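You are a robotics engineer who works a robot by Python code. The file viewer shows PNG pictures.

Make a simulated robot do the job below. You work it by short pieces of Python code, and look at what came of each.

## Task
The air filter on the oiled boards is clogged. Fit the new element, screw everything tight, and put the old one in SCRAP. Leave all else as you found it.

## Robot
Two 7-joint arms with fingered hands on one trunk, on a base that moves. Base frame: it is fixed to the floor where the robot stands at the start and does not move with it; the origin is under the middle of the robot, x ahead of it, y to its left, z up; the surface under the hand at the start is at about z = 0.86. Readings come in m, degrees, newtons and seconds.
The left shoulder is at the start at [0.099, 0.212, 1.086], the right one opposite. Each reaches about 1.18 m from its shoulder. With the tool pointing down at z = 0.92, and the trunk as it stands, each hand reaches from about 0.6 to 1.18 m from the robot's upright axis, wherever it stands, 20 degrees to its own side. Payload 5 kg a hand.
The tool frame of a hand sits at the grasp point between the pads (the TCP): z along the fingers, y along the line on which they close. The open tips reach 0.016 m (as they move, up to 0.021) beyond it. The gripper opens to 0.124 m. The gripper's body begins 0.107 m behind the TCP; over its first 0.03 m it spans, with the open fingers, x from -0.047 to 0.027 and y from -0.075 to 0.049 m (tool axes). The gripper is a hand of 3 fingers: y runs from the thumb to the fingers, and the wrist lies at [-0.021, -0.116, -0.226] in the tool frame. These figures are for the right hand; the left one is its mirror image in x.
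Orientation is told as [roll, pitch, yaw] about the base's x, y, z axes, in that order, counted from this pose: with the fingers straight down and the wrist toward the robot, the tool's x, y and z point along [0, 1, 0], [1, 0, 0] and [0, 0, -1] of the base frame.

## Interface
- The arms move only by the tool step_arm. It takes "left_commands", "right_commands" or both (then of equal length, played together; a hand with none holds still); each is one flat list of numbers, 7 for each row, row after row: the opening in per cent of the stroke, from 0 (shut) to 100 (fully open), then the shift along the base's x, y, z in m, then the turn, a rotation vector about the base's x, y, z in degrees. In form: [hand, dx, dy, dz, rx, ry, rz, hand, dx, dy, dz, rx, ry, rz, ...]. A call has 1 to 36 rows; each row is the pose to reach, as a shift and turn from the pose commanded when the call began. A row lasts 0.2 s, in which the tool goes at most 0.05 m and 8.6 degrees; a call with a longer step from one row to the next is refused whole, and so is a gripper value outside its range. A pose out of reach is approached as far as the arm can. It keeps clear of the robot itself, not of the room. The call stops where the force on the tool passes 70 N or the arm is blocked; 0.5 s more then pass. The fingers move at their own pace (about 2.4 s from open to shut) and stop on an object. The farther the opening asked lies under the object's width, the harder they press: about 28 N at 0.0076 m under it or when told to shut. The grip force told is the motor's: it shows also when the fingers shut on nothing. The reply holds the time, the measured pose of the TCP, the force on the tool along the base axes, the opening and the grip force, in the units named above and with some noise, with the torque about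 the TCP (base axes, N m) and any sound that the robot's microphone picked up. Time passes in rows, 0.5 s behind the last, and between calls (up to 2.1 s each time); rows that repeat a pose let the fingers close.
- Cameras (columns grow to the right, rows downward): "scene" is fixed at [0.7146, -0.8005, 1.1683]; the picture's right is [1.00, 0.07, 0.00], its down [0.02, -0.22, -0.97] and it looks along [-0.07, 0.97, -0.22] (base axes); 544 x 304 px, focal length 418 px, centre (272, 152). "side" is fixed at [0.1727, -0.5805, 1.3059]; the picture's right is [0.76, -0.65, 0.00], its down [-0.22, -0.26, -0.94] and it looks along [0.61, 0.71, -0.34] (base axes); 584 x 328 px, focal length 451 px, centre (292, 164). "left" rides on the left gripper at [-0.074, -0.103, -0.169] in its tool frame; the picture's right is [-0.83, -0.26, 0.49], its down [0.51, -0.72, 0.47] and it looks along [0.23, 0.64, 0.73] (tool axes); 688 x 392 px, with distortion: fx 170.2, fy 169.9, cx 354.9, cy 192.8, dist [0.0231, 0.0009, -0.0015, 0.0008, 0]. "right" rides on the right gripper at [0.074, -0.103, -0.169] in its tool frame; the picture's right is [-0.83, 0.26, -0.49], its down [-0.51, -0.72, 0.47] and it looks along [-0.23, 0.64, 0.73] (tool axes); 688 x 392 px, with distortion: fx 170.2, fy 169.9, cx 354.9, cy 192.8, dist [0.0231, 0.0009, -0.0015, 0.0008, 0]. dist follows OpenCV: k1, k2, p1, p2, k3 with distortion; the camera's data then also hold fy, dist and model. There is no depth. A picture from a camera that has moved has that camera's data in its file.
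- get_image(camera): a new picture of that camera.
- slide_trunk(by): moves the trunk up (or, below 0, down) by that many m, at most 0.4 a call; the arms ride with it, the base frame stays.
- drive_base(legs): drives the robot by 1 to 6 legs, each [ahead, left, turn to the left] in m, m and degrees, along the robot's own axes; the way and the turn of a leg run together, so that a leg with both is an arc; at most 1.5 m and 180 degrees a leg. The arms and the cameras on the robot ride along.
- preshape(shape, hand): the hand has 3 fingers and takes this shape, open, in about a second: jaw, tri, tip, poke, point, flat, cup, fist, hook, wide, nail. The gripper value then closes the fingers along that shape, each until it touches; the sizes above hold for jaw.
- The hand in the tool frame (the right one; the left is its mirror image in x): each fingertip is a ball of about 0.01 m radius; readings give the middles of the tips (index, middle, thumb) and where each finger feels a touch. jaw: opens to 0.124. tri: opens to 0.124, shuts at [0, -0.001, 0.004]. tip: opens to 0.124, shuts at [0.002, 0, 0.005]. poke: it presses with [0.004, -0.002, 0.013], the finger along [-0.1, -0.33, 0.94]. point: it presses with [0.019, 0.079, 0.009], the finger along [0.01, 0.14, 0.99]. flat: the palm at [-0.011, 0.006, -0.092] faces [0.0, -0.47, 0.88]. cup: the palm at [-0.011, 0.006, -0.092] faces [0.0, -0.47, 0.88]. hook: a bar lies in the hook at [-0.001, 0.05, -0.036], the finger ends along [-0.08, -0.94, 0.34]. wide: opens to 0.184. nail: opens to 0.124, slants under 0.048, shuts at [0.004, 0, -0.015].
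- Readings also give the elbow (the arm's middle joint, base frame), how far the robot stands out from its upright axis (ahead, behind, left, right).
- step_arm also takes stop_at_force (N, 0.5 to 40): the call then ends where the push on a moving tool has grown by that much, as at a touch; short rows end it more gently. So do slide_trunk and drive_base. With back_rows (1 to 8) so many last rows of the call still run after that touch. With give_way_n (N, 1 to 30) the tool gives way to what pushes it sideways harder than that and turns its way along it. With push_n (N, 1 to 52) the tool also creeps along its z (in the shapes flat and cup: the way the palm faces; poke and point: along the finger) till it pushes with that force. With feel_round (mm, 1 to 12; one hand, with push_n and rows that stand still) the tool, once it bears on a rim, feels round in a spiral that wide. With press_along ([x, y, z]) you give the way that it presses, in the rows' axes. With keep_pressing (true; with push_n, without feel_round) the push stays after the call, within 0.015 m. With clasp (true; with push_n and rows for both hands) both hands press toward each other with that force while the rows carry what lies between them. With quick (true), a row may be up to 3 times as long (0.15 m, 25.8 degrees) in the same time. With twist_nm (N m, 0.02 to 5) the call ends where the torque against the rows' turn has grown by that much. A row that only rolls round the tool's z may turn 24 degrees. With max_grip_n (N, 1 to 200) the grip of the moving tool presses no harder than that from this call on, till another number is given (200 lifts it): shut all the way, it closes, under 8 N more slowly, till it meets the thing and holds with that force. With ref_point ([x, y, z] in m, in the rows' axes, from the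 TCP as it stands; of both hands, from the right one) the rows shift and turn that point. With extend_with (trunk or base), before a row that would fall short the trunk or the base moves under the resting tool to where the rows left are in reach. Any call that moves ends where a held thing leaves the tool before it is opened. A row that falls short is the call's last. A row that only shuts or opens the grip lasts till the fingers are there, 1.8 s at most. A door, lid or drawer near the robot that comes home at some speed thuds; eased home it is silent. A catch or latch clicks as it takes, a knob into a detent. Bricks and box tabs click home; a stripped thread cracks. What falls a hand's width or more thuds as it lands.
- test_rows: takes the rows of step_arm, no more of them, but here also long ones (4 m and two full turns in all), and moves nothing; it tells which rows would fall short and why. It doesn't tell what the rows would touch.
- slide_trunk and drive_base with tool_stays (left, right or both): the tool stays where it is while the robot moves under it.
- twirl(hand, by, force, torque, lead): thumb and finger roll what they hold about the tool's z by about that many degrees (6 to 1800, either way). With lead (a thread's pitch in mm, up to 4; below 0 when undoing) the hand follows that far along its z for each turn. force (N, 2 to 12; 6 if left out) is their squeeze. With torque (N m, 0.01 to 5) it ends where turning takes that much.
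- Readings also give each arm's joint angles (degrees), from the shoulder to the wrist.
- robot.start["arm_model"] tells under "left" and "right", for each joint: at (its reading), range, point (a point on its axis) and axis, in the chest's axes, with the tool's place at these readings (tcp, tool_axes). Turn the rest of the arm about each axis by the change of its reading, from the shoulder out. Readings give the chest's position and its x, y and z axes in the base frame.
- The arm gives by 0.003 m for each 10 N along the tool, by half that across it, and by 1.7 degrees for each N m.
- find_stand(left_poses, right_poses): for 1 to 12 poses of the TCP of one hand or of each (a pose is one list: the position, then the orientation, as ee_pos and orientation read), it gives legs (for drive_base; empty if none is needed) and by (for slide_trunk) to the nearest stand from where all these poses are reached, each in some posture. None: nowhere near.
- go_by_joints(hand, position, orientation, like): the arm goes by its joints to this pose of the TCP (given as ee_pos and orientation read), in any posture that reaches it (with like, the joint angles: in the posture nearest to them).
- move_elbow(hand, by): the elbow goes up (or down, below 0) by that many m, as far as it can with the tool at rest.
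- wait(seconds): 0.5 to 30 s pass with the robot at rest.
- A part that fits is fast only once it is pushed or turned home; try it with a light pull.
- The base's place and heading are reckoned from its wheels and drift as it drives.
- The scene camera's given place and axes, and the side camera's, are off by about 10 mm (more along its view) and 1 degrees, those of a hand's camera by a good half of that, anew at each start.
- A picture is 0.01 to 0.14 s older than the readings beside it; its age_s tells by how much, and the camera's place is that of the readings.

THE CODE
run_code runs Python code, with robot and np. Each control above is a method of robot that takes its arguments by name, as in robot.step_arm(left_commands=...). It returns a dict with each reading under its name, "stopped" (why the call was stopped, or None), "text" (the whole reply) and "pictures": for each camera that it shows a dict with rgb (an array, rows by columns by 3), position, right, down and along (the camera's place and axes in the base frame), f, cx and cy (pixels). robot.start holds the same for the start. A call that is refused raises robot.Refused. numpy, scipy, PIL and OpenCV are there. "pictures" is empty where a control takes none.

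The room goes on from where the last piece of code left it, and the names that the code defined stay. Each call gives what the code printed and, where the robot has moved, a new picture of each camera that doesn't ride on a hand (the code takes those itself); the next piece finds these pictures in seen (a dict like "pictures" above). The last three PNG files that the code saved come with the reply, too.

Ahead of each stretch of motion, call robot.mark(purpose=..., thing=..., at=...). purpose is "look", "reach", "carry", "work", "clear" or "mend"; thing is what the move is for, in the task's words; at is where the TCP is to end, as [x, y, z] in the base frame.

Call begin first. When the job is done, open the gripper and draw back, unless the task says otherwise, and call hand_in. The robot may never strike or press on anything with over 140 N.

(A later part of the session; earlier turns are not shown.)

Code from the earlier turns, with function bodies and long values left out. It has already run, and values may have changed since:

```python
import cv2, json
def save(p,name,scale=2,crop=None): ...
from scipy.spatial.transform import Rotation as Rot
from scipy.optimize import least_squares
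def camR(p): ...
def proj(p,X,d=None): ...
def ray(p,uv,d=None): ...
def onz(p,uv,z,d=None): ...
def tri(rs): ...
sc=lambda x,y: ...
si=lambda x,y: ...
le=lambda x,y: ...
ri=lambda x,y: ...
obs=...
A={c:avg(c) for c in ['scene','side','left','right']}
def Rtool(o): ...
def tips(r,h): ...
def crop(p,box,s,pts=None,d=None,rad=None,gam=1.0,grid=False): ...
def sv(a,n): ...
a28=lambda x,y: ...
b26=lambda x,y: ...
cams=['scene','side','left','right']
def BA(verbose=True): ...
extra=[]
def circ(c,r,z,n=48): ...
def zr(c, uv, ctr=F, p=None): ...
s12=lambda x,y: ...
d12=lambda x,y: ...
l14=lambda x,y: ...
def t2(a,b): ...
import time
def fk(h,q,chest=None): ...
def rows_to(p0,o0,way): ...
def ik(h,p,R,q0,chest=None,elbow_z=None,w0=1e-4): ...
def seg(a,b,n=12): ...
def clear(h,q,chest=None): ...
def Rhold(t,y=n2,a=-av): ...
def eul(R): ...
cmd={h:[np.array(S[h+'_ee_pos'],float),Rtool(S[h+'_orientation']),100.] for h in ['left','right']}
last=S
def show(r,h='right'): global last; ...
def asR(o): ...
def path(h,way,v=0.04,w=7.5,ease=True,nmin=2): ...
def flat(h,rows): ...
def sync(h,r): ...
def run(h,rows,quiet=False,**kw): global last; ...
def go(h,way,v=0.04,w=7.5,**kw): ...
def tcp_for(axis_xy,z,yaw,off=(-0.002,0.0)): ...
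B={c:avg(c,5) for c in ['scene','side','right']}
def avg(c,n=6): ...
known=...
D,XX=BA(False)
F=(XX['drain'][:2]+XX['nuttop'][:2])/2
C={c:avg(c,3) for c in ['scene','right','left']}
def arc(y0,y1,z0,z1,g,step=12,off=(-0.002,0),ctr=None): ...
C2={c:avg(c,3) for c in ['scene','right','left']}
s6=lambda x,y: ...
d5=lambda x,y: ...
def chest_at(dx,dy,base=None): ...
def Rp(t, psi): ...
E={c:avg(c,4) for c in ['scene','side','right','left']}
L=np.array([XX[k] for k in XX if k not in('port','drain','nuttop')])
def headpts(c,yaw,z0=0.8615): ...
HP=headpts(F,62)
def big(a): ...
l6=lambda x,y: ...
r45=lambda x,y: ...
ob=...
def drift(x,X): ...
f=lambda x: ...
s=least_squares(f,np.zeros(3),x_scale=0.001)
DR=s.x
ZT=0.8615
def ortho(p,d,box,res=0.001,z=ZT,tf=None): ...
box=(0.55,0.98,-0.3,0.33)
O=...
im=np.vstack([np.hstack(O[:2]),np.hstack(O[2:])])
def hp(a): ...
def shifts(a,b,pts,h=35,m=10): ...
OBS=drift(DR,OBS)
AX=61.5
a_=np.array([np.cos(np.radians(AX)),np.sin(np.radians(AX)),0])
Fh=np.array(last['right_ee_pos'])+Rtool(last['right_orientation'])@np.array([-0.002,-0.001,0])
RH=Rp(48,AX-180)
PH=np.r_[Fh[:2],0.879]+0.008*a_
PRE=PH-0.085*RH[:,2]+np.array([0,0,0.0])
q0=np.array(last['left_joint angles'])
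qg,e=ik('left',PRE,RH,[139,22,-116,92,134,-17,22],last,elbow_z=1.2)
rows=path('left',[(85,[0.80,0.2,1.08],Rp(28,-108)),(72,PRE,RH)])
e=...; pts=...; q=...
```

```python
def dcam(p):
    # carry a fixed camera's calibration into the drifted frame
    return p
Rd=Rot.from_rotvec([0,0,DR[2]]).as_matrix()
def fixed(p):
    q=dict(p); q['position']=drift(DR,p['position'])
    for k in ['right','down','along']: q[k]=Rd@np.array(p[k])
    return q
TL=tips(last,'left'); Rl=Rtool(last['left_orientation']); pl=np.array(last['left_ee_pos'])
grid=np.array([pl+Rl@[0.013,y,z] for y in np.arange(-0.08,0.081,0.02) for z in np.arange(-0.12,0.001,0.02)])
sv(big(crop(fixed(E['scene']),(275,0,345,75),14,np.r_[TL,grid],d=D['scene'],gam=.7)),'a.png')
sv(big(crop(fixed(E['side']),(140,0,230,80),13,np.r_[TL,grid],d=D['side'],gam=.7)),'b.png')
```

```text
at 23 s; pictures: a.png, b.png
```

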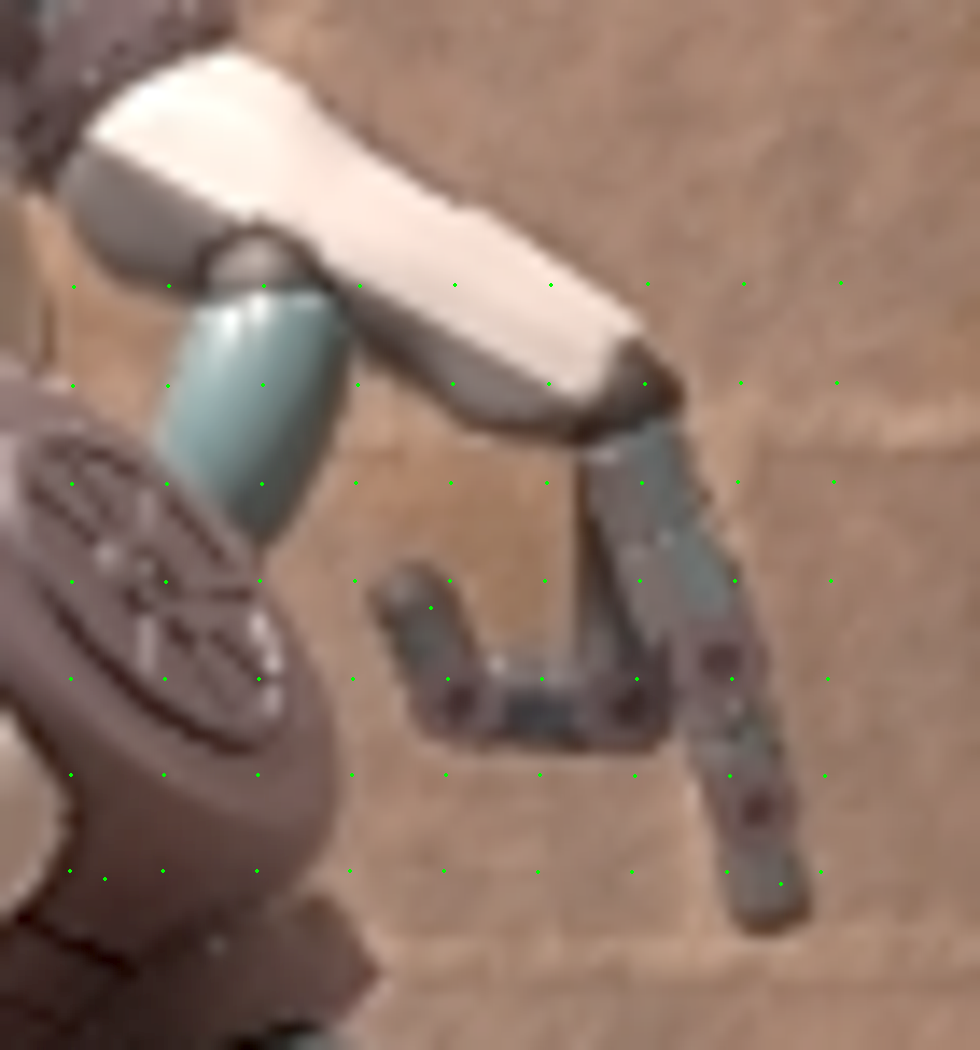

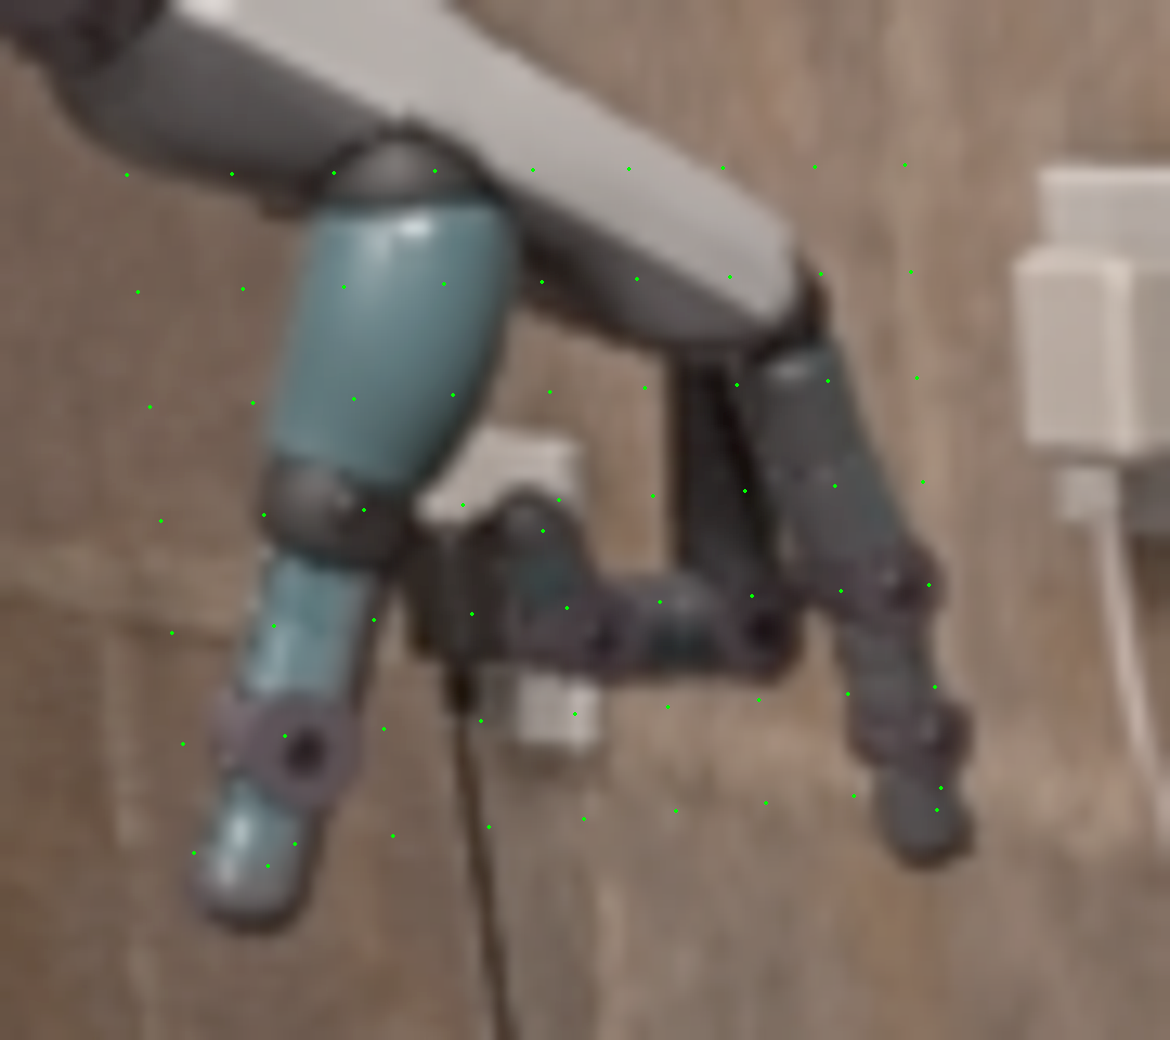

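```python
RH=Rp(46,AX-180); PH=np.r_[Fh[:2],0.8815]+0.011*a_
M=PH-0.13*RH[:,2]+np.array([0.01,0.02,0.0])
qg,e=ik('left',M,RH,[139,22,-116,92,134,-17,22],last,elbow_z=1.24); print(M,qg.round(1),e)
for u in np.linspace(0,1,7):
    q=q0+(qg-q0)*u; pts,t,Rt=fk('left',q,last); print('joint',t.round(3),(t-0.072*Rt[:,1]).round(2),pts[3].round(2),pts[5].round(2),[float(v) for v in clear('left',q,last)])
q=qg
for p in seg(M,PH,5):
    q,e=ik('left',p,RH,q,last,w0=3e-3); pts=fk('left',q,last)[0]; print(p.round(3),q.round(0),round(e,4),pts[3].round(2),[float(v) for v in clear('left',q,last)])
robot.mark(purpose='reach',thing='filter head',at=PH.tolist())
r=robot.go_by_joints(hand='left',position=M.tolist(),orientation=eul(RH).tolist(),like=qg.tolist()); show(r,['left','right'])
cmd['left']=[M.copy(),RH,100.]
G={c:avg(c,3) for c in ['scene','side','right','left']}
save(G['left'],'a.png',2)
```

```text
[0.81811691 0.04304295 0.97180559] [ 148.8   26.5 -121.2   87.6  158.1  -23.7    4.9] 1.1007307570661792e-07
joint [0.712 0.469 1.159] [0.64 0.47 1.16] [0.43 0.72 1.04] [0.6  0.49 1.38] [0.23, 0.261]
joint [0.725 0.335 1.122] [0.66 0.36 1.13] [0.46 0.7  1.07] [0.65 0.41 1.35] [0.216, 0.229]
joint [0.71  0.221 1.085] [0.66 0.27 1.09] [0.48 0.67 1.1 ] [0.69 0.34 1.31] [0.206, 0.216]
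joint [0.692 0.131 1.055] [0.65 0.19 1.06] [0.5  0.64 1.13] [0.72 0.28 1.26] [0.201, 0.216]
joint [0.696 0.067 1.029] [0.65 0.12 1.03] [0.51 0.62 1.17] [0.75 0.24 1.2 ] [0.203, 0.219]
joint [0.738 0.034 1.002] [0.69 0.08 1.  ] [0.51 0.59 1.2 ] [0.78 0.24 1.15] [0.205, 0.214]
joint [0.818 0.043 0.972] [0.75 0.08 0.97] [0.51 0.57 1.24] [0.8  0.25 1.11] [0.203, 0.201]
[0.818 0.043 0.972] [ 149.   26. -121.   88.  158.  -24.    5.] 0.0 [0.51 0.57 1.24] [0.203, 0.201]
[0.804 0.017 0.949] [ 148.   25. -122.   89.  158.  -20.    6.] 0.0 [0.52 0.55 1.24] [0.192, 0.181]
[ 0.791 -0.008  0.927] [ 147.   22. -123.   91.  158.  -16.    6.] 0.0 [0.53 0.53 1.23] [0.179, 0.165]
[ 0.777 -0.034  0.904] [ 146.   20. -124.   92.  158.  -12.    7.] 0.0 [0.54 0.51 1.23] [0.163, 0.152]
[ 0.763 -0.059  0.882] [ 145.   17. -125.   92.  158.   -9.    8.] 0.0 [0.55 0.49 1.22] [0.147, 0.143]
t 27.7 stopped: None
left {'ee_pos': [0.8174, 0.043, 0.9715], 'orientation': [-46.1, -0.1, -28.7], 'ft_force': [0.6, -0.3, 0.1], 'torque': [0.02, 0.0, 0.06], 'gripper_width': 0.116, 'grasp_force': 0.0, 'shape': 'tip', 'fingertips': [[0.0007, 0.0711, 0.0031], [0.0125, -0.0042, -0.0569], [-0.0004, -0.0718, 0.0017]], 'joint angles': [146.2, 28.1, -116.5, 87.8, 149.0, -25.2, 11.6], 'elbow': [0.5168, 0.5748, 1.2167]}
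right {'ee_pos': [0.7599, -0.0673, 0.948], 'orientation': [-0.3, 0.0, -21.3], 'ft_force': [1.4, 0.1, -0.2], 'torque': [-0.01, 0.07, -0.01], 'gripper_width': 0.0395, 'grasp_force': 28.0, 'shape': 'jaw', 'fingertips': [[0.0079, 0.0271, 0.0047], [-0.0154, 0.029, 0.0043], [0.0, -0.0348, 0.0044]], 'touch': [[0.006, 0.0225, 0.0053], [-0.0138, 0.0226, 0.0035], [-0.0012, -0.0254, 0.0043]], 'joint angles': [141.5, 54.4, -97.4, 115.6, -116.6, 86.0, -97.0], 'elbow': [0.3979, -0.4112, 1.1625]}
at 34 s; pictures: scene, side, a.png
```

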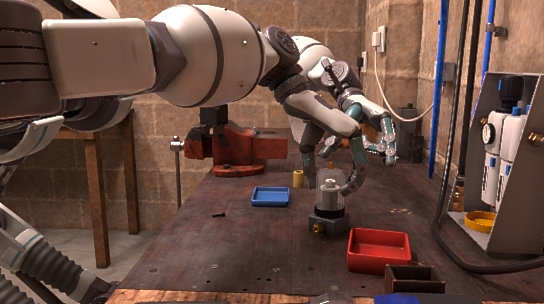

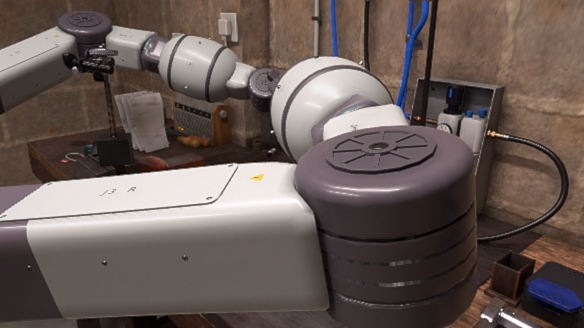

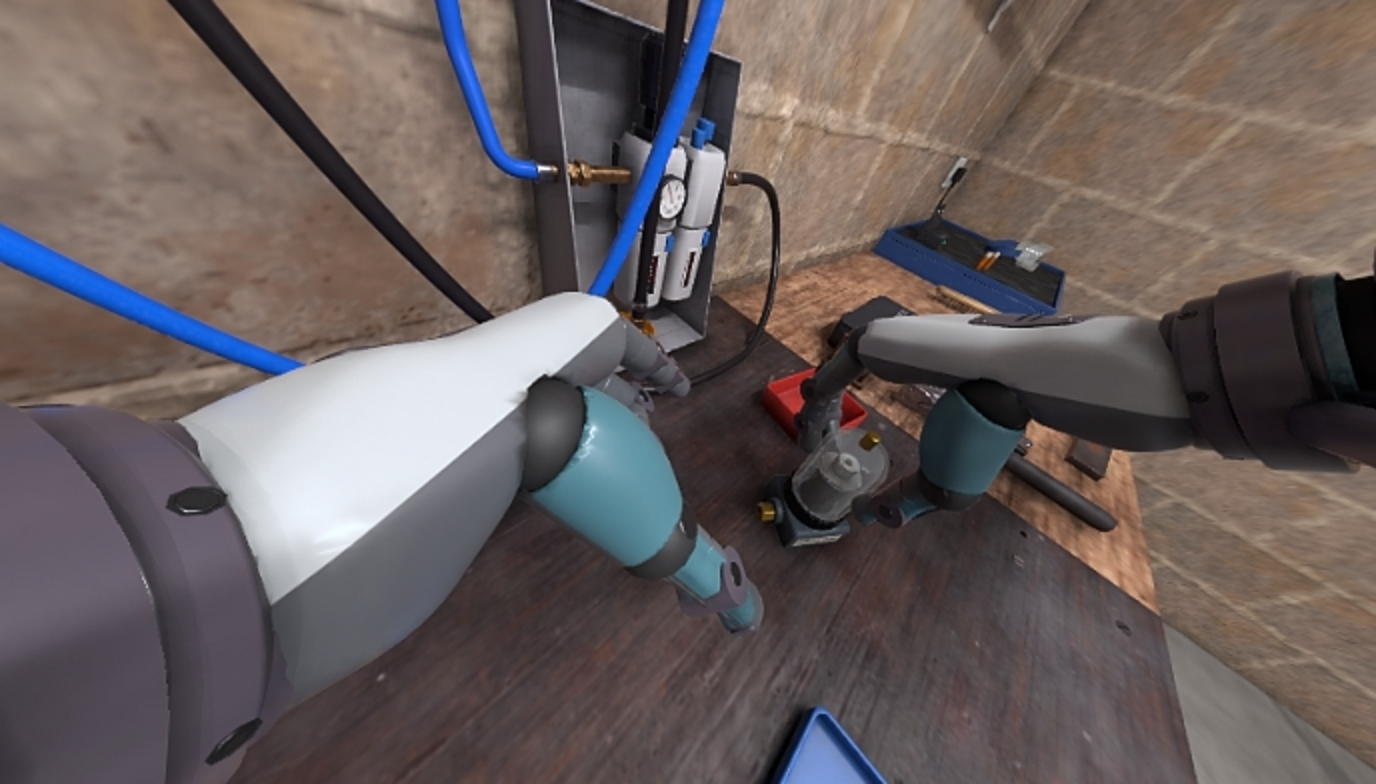

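```python
# views: name -> dict(p=picture, cam=name, old=bool (given in the frame before the drive))
VW={}
def addview(n,p,cam,old): VW[n]=dict(p=p,cam=cam,old=old)
addview('scene',A['scene'],'scene',True); addview('side',A['side'],'side',True)
addview('left',A['left'],'left',True); addview('right',A['right'],'right',True)
addview('r1',B['right'],'right',True); addview('l1',B['left'],'left',True); addview('rC',C['right'],'right',True); addview('rC2',C2['right'],'right',True)
addview('lE',E['left'],'left',False); addview('rE',E['right'],'right',False); addview('lG',G['left'],'left',False); addview('rG',G['right'],'right',False)
CAL=dict(D={c:D[c].copy() for c in cams},DR=DR.copy(),zt=0.8615,nz={})
def posed(p,cam,old=None,nz=None,cal=None):
    cal=cal or CAL
    if old is None: old=cam in('scene','side')
    d=cal['D'][cam]+(0 if nz is None else nz); R=camR(p); Cc=np.array(p['position'],float)+R.T@d[:3]; R=Rot.from_rotvec(d[3:]).as_matrix()@R
    if old: Cc=drift(cal['DR'],Cc); R=R@Rot.from_rotvec([0,0,cal['DR'][2]]).as_matrix().T
    q=dict(p); q.update(position=Cc,right=R[0],down=R[1],along=R[2]); return q
def vw(n,cal=None):
    cal=cal or CAL; v=VW[n]; return posed(v['p'],v['cam'],v['old'],cal['nz'].get(n),cal)
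def norm_xy(p,uv):
    uv=np.atleast_2d(np.array(uv,float))
    if 'dist' in p:
        K=np.array([[p['f'],0,p['cx']],[0,p['fy'],p['cy']],[0,0,1]])
        return cv2.undistortPointsIter(uv[:,None],K,np.array(p['dist']),None,None,(3,100,1e-9))[:,0]
    return (uv-[p['cx'],p['cy']])/p['f']
def back(q,xy,z):
    v=np.c_[xy,np.ones(len(xy))]@camR(q); return q['position']+v*((z-q['position'][2])/v[:,2])[:,None]
box=(0.46,0.98,-0.3,0.33)
MATCH=[]
def orth(n):
    q=vw(n); xs=np.arange(box[0],box[1],0.001)[::-1]; ys=np.arange(box[2],box[3],0.001)[::-1]
    Xg,Yg=np.meshgrid(xs,ys,indexing='ij'); X=np.c_[Xg.ravel(),Yg.ravel(),np.full(Xg.size,CAL['zt'])]
    uv=proj(q,X)-0.5; Y=(X-q['position'])@camR(q).T; H,W=q['rgb'].shape[:2]
    ok=(Y[:,2]>0.03)&(np.hypot(Y[:,0],Y[:,1])<2.4*Y[:,2])&(uv[:,0]>3)&(uv[:,0]<W-3)&(uv[:,1]>3)&(uv[:,1]<H-3)
    o=cv2.remap(q['rgb'],uv[:,0].reshape(Xg.shape).astype(np.float32),uv[:,1].reshape(Xg.shape).astype(np.float32),cv2.INTER_CUBIC)
    return hp(o),ok.reshape(Xg.shape),xs,ys
ORT={}
def match(n1,n2,h=22,m=9):
    for n in(n1,n2):
        if n not in ORT: ORT[n]=(orth(n),vw(n),CAL['zt'])
    (a,oa,xs,ys),q1,z1=ORT[n1]; (b,ob_,_,_),q2,z2=ORT[n2]; U1=[];U2=[]
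    for i in range(h+m+1,len(xs)-h-m-1,30):
        for j in range(h+m+1,len(ys)-h-m-1,30):
            if not(oa[i-h:i+h,j-h:j+h].all() and ob_[i-h-m:i+h+m,j-h-m:j+h+m].all()): continue
            t=a[i-h:i+h+1,j-h:j+h+1]
            if t.std()>0.075 or b[i-h:i+h+1,j-h:j+h+1].std()>0.075: continue
            c=cv2.matchTemplate(b[i-h-m:i+h+m+1,j-h-m:j+h+m+1],t,cv2.TM_CCOEFF_NORMED); k=np.unravel_index(c.argmax(),c.shape)
            if c.max()<0.9 or min(k)==0 or max(k)==2*m: continue
            cu=[c[k[0]-1,k[1]]-2*c[k]+c[k[0]+1,k[1]],c[k[0],k[1]-1]-2*c[k]+c[k[0],k[1]+1]]
            if max(cu)>-0.012: continue
            di=k[0]-m+0.5*(c[k[0]-1,k[1]]-c[k[0]+1,k[1]])/cu[0]; dj=k[1]-m+0.5*(c[k[0],k[1]-1]-c[k[0],k[1]+1])/cu[1]
            U1.append(proj(q1,[xs[i],ys[j],z1])[0]); U2.append(proj(q2,[xs[i]-di*0.001,ys[j]-dj*0.001,z2])[0])
    if len(U1)>=3: MATCH.append((n1,n2,norm_xy(q1,U1),norm_xy(q2,U2)))
    return len(U1)
hv=[n for n in VW if VW[n]['cam'] in('left','right')]
for i,n1 in enumerate(hv):
    print(n1,[(n2,match(n1,n2)) for n2 in hv[i+1:]])
for k,c,uv in [(k,c,uv) for c,k,uv,s in ob]: obs[k][{'left':'lE','right':'rE'}[c]]=uv
def BA2():
    names=list(obs); hv=[n for n in VW if VW[n]['cam'] in('left','right')]
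    X0=np.array([tri([ray(vw(v),uv) for v,uv in obs[k].items()])[0] for k in names])
    def unpack(x):
        return dict(D={c:x[6*i:6*i+6] for i,c in enumerate(cams)},DR=x[24:27],zt=x[27],nz={n:x[28+6*i:34+6*i] for i,n in enumerate(hv)}),dict(zip(names,x[28+6*len(hv):].reshape(-1,3)))
    def res(x):
        cal,X=unpack(x); r=[]; Q={n:vw(n,cal) for n in VW}
        for c in cams:
            s=1 if c in('scene','side') else 0.55
            r+=[cal['D'][c][:3]/(np.array([.006,.006,.012])*s),cal['D'][c][3:]/(np.radians(0.7)*s)]
        for n in hv: r+=[cal['nz'][n][:3]/0.0005,cal['nz'][n][3:]/np.radians(0.1)]
        for k in names:
            sg=1.3 if k.startswith(('blue','red','port','screw')) else 0.5
            for v,uv in obs[k].items(): r.append((proj(Q[v],X[k])[0]-uv)/sg)
        for v,Xk,uv,s in known: r.append((proj(Q[v],drift(cal['DR'],Xk) if VW[v]['old'] else Xk)[0]-uv)/s)
        for g in [['redNL','redFL','redFR','redNR'],['blueNL','blueFL','blueFR','blueNR']]:
            z=np.array([X[k][2] for k in g]); r.append((z-z.mean())/0.0007)
        r.append(np.array([X[k][2]-cal['zt'] for k in ['stain','ts1','ts2','ts3','ts4','ts5']])/0.0004)
        r.append((X['drain'][:2]-X['nuttop'][:2])/0.0005)
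        for n1,n2,a,b in MATCH: r.append((back(Q[n1],a,cal['zt'])-back(Q[n2],b,cal['zt']))[:,:2].ravel()/(0.0006*max(1,np.sqrt(len(a)/12))))
        for f in extra: r.append(f(X,cal,Q))
        return np.concatenate(r)
    x0=np.r_[np.concatenate([CAL['D'][c] for c in cams]),CAL['DR'],CAL['zt'],np.concatenate([CAL['nz'].get(n,np.zeros(6)) for n in hv]),X0.ravel()]
    s=least_squares(res,x0,loss='soft_l1',x_scale=0.002,max_nfev=25)
    cal,X=unpack(s.x); CAL.update(cal)
    for c in cams: print(c,(cal['D'][c][:3]*1000).round(1),np.degrees(cal['D'][c][3:]).round(2))
    print('drift',cal['DR'][:2]*1000,np.degrees(cal['DR'][2]),'zt',cal['zt'],'rms',np.sqrt(np.mean(s.fun**2)))
    print({n:(round(float(np.linalg.norm(v[:3])*1000),1),round(float(np.degrees(np.linalg.norm(v[3:]))),2)) for n,v in cal['nz'].items()})
    return X
t0=time.time(); X2=BA2(); print(time.time()-t0)
for k in ['drain','nuttop','newtop','redNL','redFL','redFR','redNR','blueNL','blueFR']: print(k,X2[k].round(4))
```

```text
left [('right', 61), ('r1', 59), ('l1', 134), ('rC', 43), ('rC2', 57), ('lE', 87), ('rE', 56), ('lG', 10), ('rG', 24)]
right [('r1', 53), ('l1', 55), ('rC', 33), ('rC2', 44), ('lE', 42), ('rE', 47), ('lG', 6), ('rG', 24)]
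r1 [('l1', 59), ('rC', 58), ('rC2', 62), ('lE', 45), ('rE', 58), ('lG', 7), ('rG', 28)]
l1 [('rC', 38), ('rC2', 53), ('lE', 81), ('rE', 47), ('lG', 7), ('rG', 16)]
rC [('rC2', 52), ('lE', 31), ('rE', 46), ('lG', 8), ('rG', 29)]
rC2 [('lE', 57), ('rE', 86), ('lG', 6), ('rG', 57)]
lE [('rE', 55), ('lG', 7), ('rG', 22)]
rE [('lG', 12), ('rG', 71)]
lG [('rG', 11)]
rG []
scene [-10.4   1.5   3.3] [-0.5   0.02  0.23]
side [-5.8  1.5  0.2] [-0.16  0.37  0.19]
left [ 1.6 -6.9  0.9] [-0.21 -0.16 -0.37]
right [ 2.1  4.  -0. ] [ 0.07 -0.24  0.04]
drift [-0.31480161 -3.76737911] -0.11612115373888371 zt 0.8605361639060304 rms 0.23188549776973846
{'left': (0.6, 0.12), 'right': (0.6, 0.09), 'r1': (0.5, 0.07), 'l1': (0.6, 0.03), 'rC': (0.5, 0.09), 'rC2': (0.7, 0.05), 'lE': (0.8, 0.15), 'rE': (0.3, 0.06), 'lG': (0.3, 0.07), 'rG': (0.3, 0.06)}
18.103272914886475
drain [ 0.7571 -0.0706  0.9873]
nuttop [ 0.7573 -0.0705  0.9543]
newtop [0.6991 0.1955 0.8984]
redNL [ 0.7905 -0.1399  0.8918]
redFL [ 0.8746 -0.1528  0.8916]
redFR [ 0.8576 -0.2461  0.8919]
redNR [ 0.7749 -0.2305  0.8917]
blueNL [0.6007 0.1306 0.874 ]
blueFR [0.6764 0.0392 0.8739]
at 34 s; pictures: none, as the robot has not moved
```

```python
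def model(c,yaw,dz=0,bowl=True,nut=True):
    zt=CAL['zt']+dz; m=[headpts(c,yaw,zt)]
    if nut: m+=[circ(c,0.018,zt+0.0798,24),circ(c,0.0095,zt+0.0933,12)]
    if bowl: m+=[circ(c,0.027,zt+0.0445,24),[np.r_[c,zt+0.1263]]]
    return np.vstack(m)
def over(q,ctr,half,s,pts=None,gam=.65):
    uv=proj(q,ctr)[0]; return big(crop(q,(uv[0]-half[0],uv[1]-half[1],uv[0]+half[0],uv[1]+half[1]),s,pts,gam=gam))
Mo=model(Fh[:2],61.5)
sv(over(vw('lG'),np.r_[Fh[:2],0.92],(45,42),13,Mo),'a.png')
sv(over(vw('rG'),np.r_[Fh[:2],0.91],(45,42),12,Mo),'b.png')
sv(over(posed(G['scene'],'scene'),np.r_[Fh[:2],0.92],(35,45),12,Mo),'c.png')
```

```text
at 34 s; pictures: a.png, b.png, c.png
```

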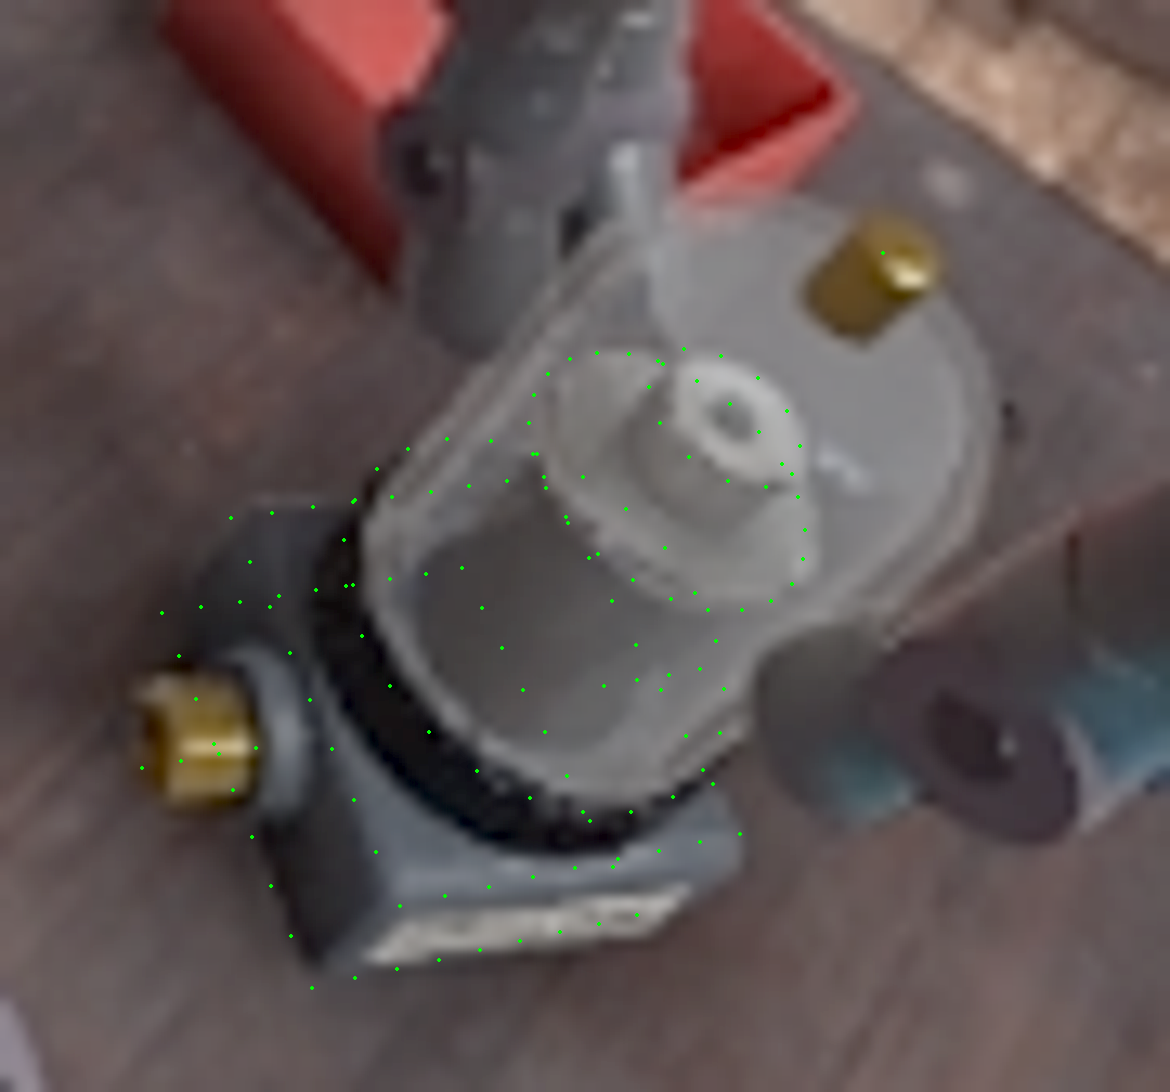

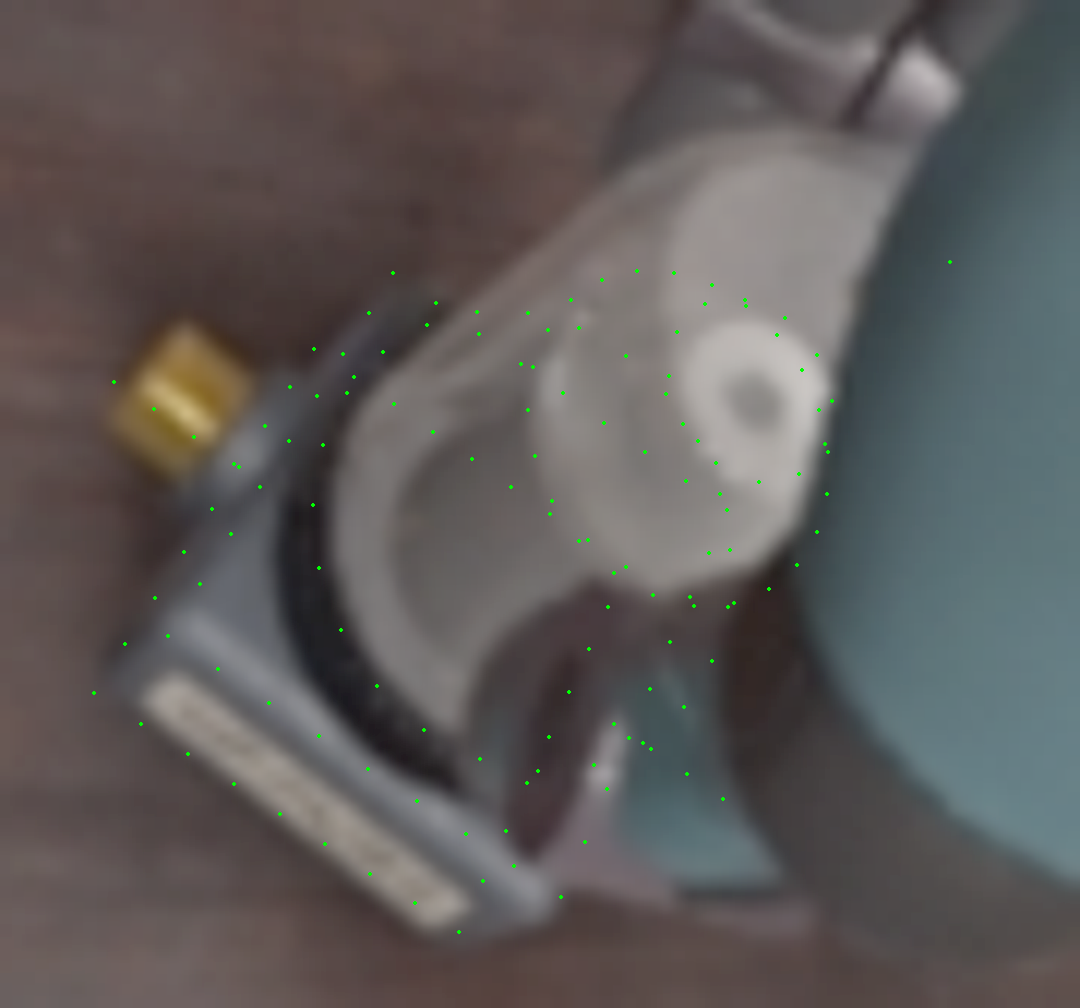

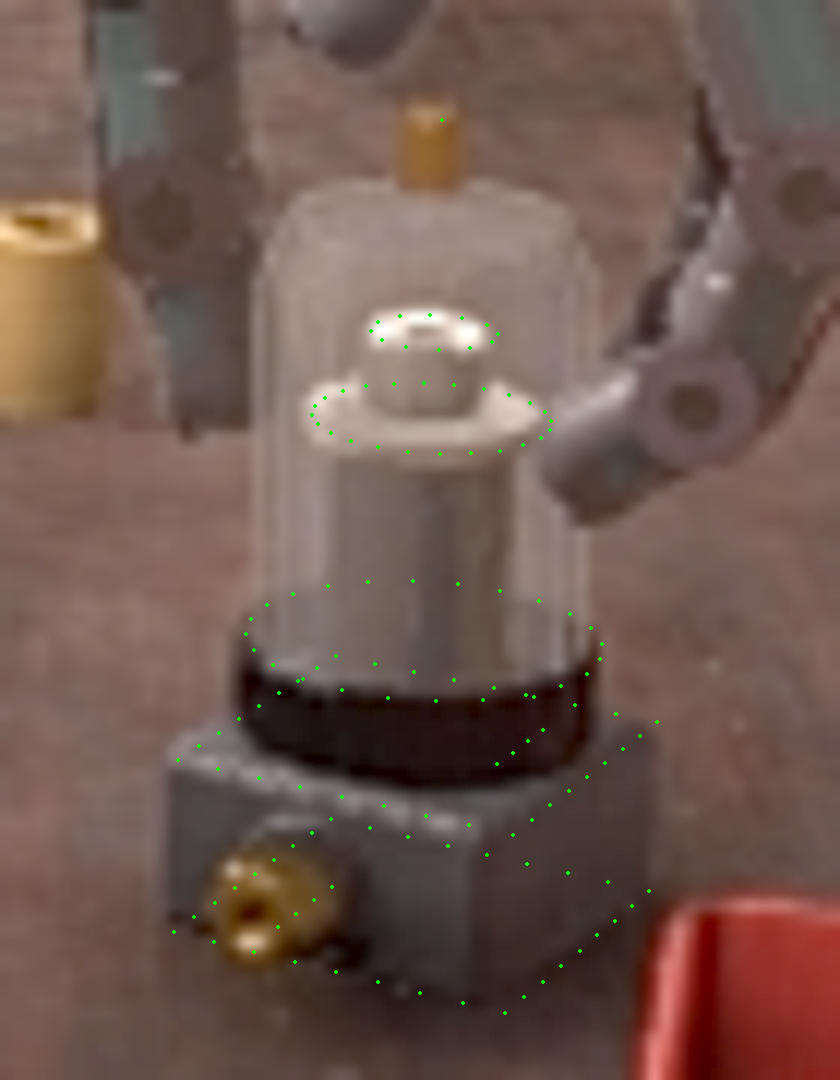

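```python
def run2(lrows,rrows,quiet=False,**kw):
    n=max(len(lrows),len(rrows)); lrows=lrows+[lrows[-1]]*(n-len(lrows)); rrows=rrows+[rrows[-1]]*(n-len(rrows))
    r=robot.step_arm(left_commands=flat('left',lrows),right_commands=flat('right',rrows),**kw)
    for h,rows in(('left',lrows),('right',rrows)):
        cmd[h]=[np.array(rows[-1][1],float),asR(rows[-1][2]),rows[-1][0]]
        if r['stopped']: sync(h,r)
    show(r,['left','right']); return r
F=np.array([0.7573,-0.0688]); AX=61; a_=np.array([np.cos(np.radians(AX)),np.sin(np.radians(AX)),0])
RH=Rp(46,AX-180); PH=np.r_[F,0.881]+0.011*a_
pr,Rr,_=cmd['right']
rrows=[(22,pr-[0,0,0.0013],Rr),(50,pr-[0,0,0.0013],Rr),(50,pr-[0,0,0.0013],Rr),(50,pr-[0,0,0.001],Rr)]+arc(-21.3,-40,0.948,0.960,50,step=4)
lrows=path('left',[(66,PH-0.02*RH[:,2],RH)],v=0.016)
print(len(lrows),len(rrows))
t=robot.test_rows(left_commands=flat('left',(lrows+[(66,PH,RH)]*20)[:len(rrows)+8]),right_commands=flat('right',rrows+arc(-40,-80,0.96,0.96,50,step=10)+arc(-80,20,0.96,0.96,50,step=25))); print(t['text'])
r=run2(lrows,rrows)
print(clear('left',last['left_joint angles'],last))
H={c:avg(c,2) for c in ['scene','right','left']}
sv(crop(H['scene'],(270,90,410,250),7,gam=.7),'a.png')
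save(H['left'],'b.png',2); save(H['right'],'c.png',2)
```

```text
9 9
every row is in reach
left fingertips at the last pose, as now bent (base frame): [[0.824, -0.095, 0.879], [0.783, -0.013, 0.911], [0.699, -0.026, 0.88]]
right fingertips at the last pose, as now bent (base frame): [[0.779, -0.05, 0.954], [0.788, -0.072, 0.955], [0.724, -0.079, 0.955]]
t 39.0 stopped: None
left {'ee_pos': [0.7686, -0.0469, 0.8958], 'orientation': [-46.1, 0.0, -29.0], 'ft_force': [0.3, 0.6, 0.3], 'torque': [0.03, -0.01, 0.0], 'gripper_width': 0.0798, 'grasp_force': 0.0, 'shape': 'tip', 'fingertips': [[-0.0004, 0.0495, 0.0051], [0.0125, -0.0042, -0.0569], [0.0002, -0.05, 0.003]], 'joint angles': [142.3, 20.9, -118.6, 92.0, 137.5, -13.4, 23.8], 'elbow': [0.5449, 0.521, 1.1982]}
right {'ee_pos': [0.7589, -0.068, 0.9581], 'orientation': [-0.1, -0.1, -39.9], 'ft_force': [-0.4, -0.5, 0.1], 'torque': [-0.03, 0.03, 0.03], 'gripper_width': 0.0619, 'grasp_force': 0.1, 'shape': 'jaw', 'fingertips': [[0.0083, 0.0399, 0.0046], [-0.0158, 0.0409, 0.0051], [-0.0001, -0.0427, 0.0023]], 'joint angles': [141.2, 49.8, -96.3, 113.4, -115.6, 98.7, -80.1], 'elbow': [0.4237, -0.3861, 1.1692]}
{"left joints allow a turn about the tool's z of": [140.0, -40.0], "right joints allow a turn about the tool's z of": [270.0, -80.0]}
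(np.float64(0.165), np.float64(0.139))
at 39 s; pictures: scene, side, a.png, b.png, c.png
```

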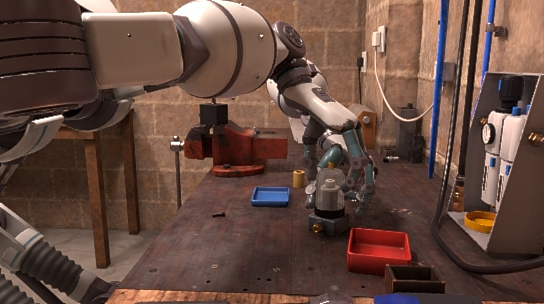

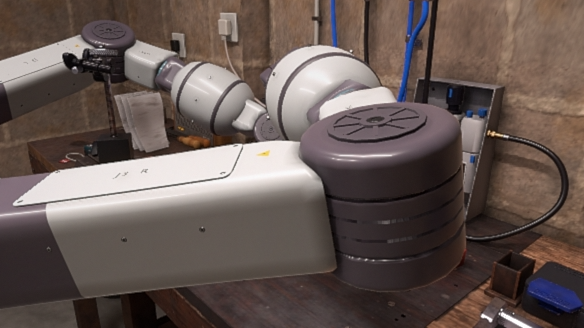

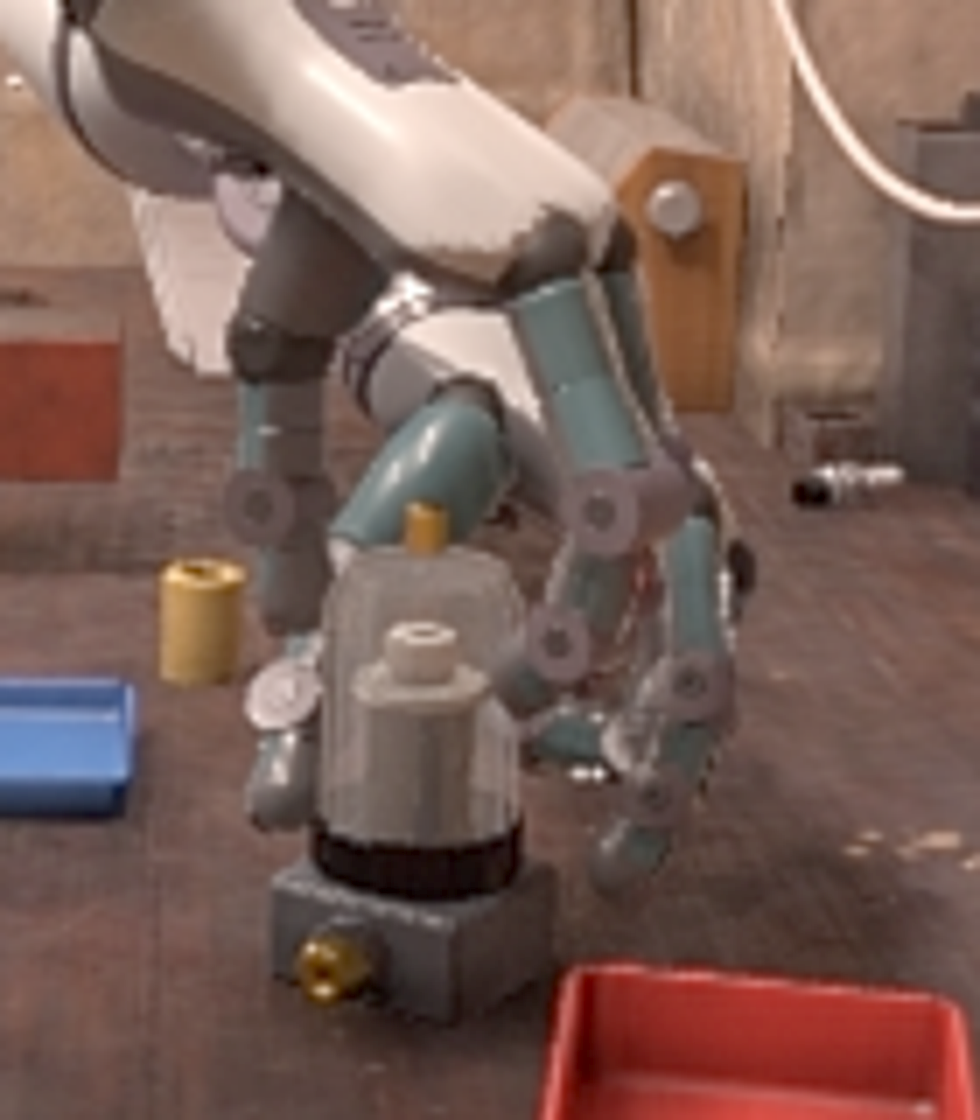

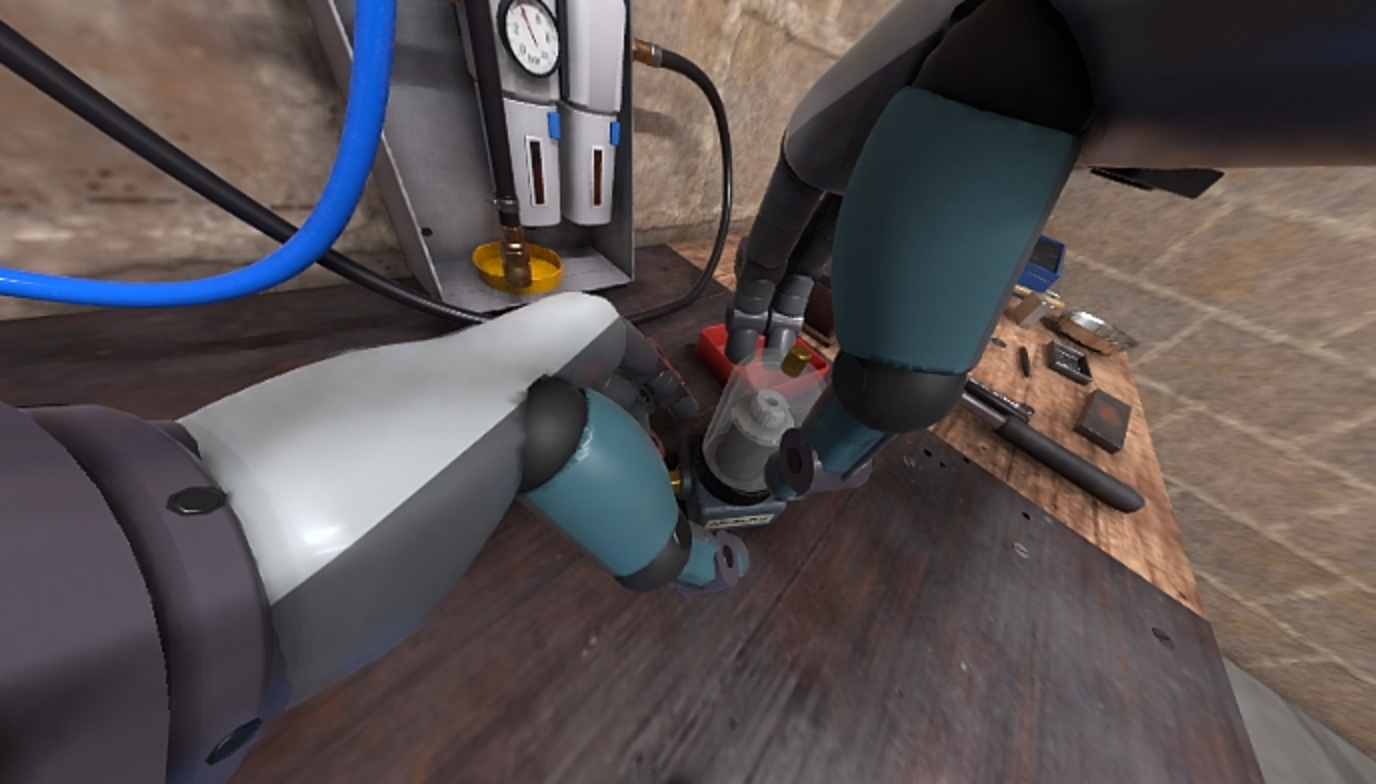

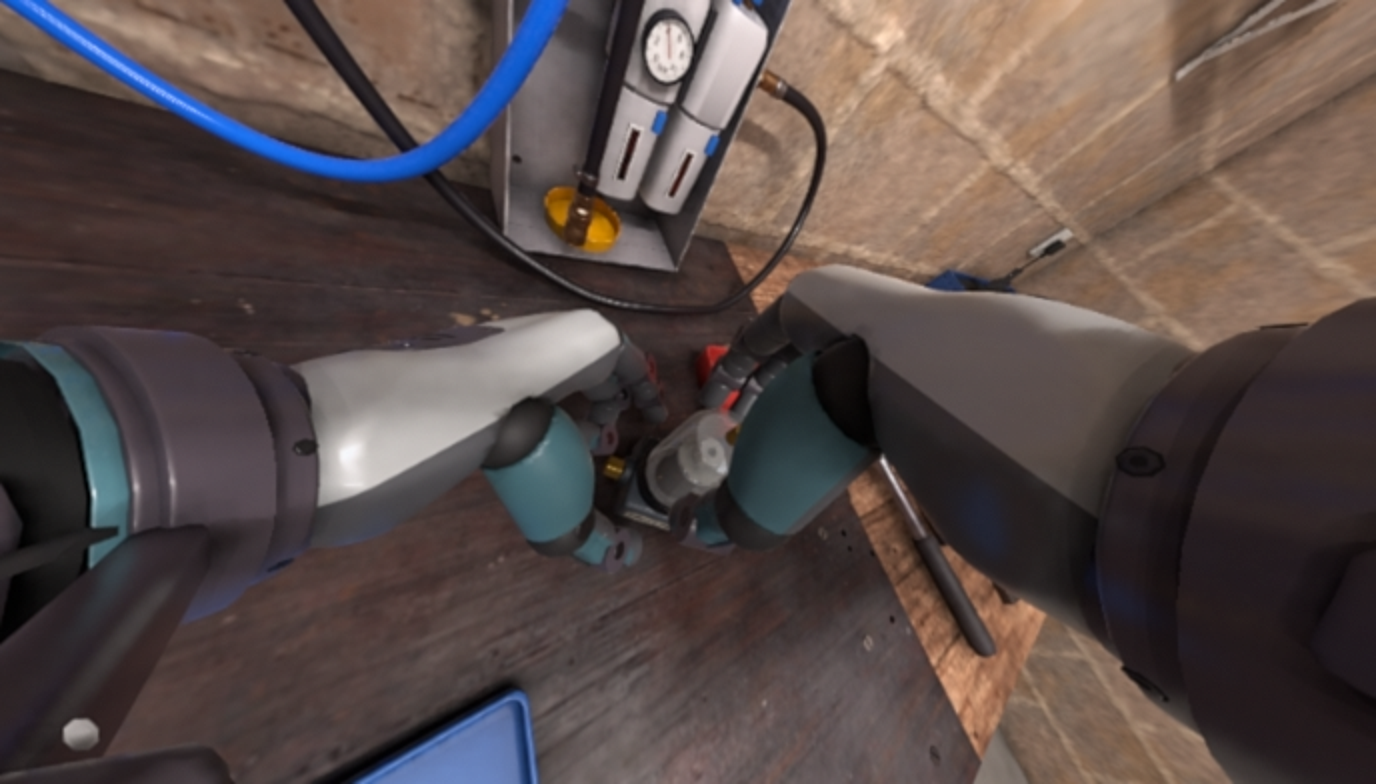

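```python
Mo=model(F,AX)
sv(over(posed(H['left'],'left'),np.r_[F,0.91],(50,55),10,Mo),'a.png')
sv(over(posed(H['right'],'right'),np.r_[F,0.91],(55,48),10,Mo),'b.png')
sv(over(posed(H['scene'],'scene'),np.r_[F,0.92],(35,45),11,Mo),'c.png')
```

```text
at 39 s; pictures: a.png, b.png, c.png
```

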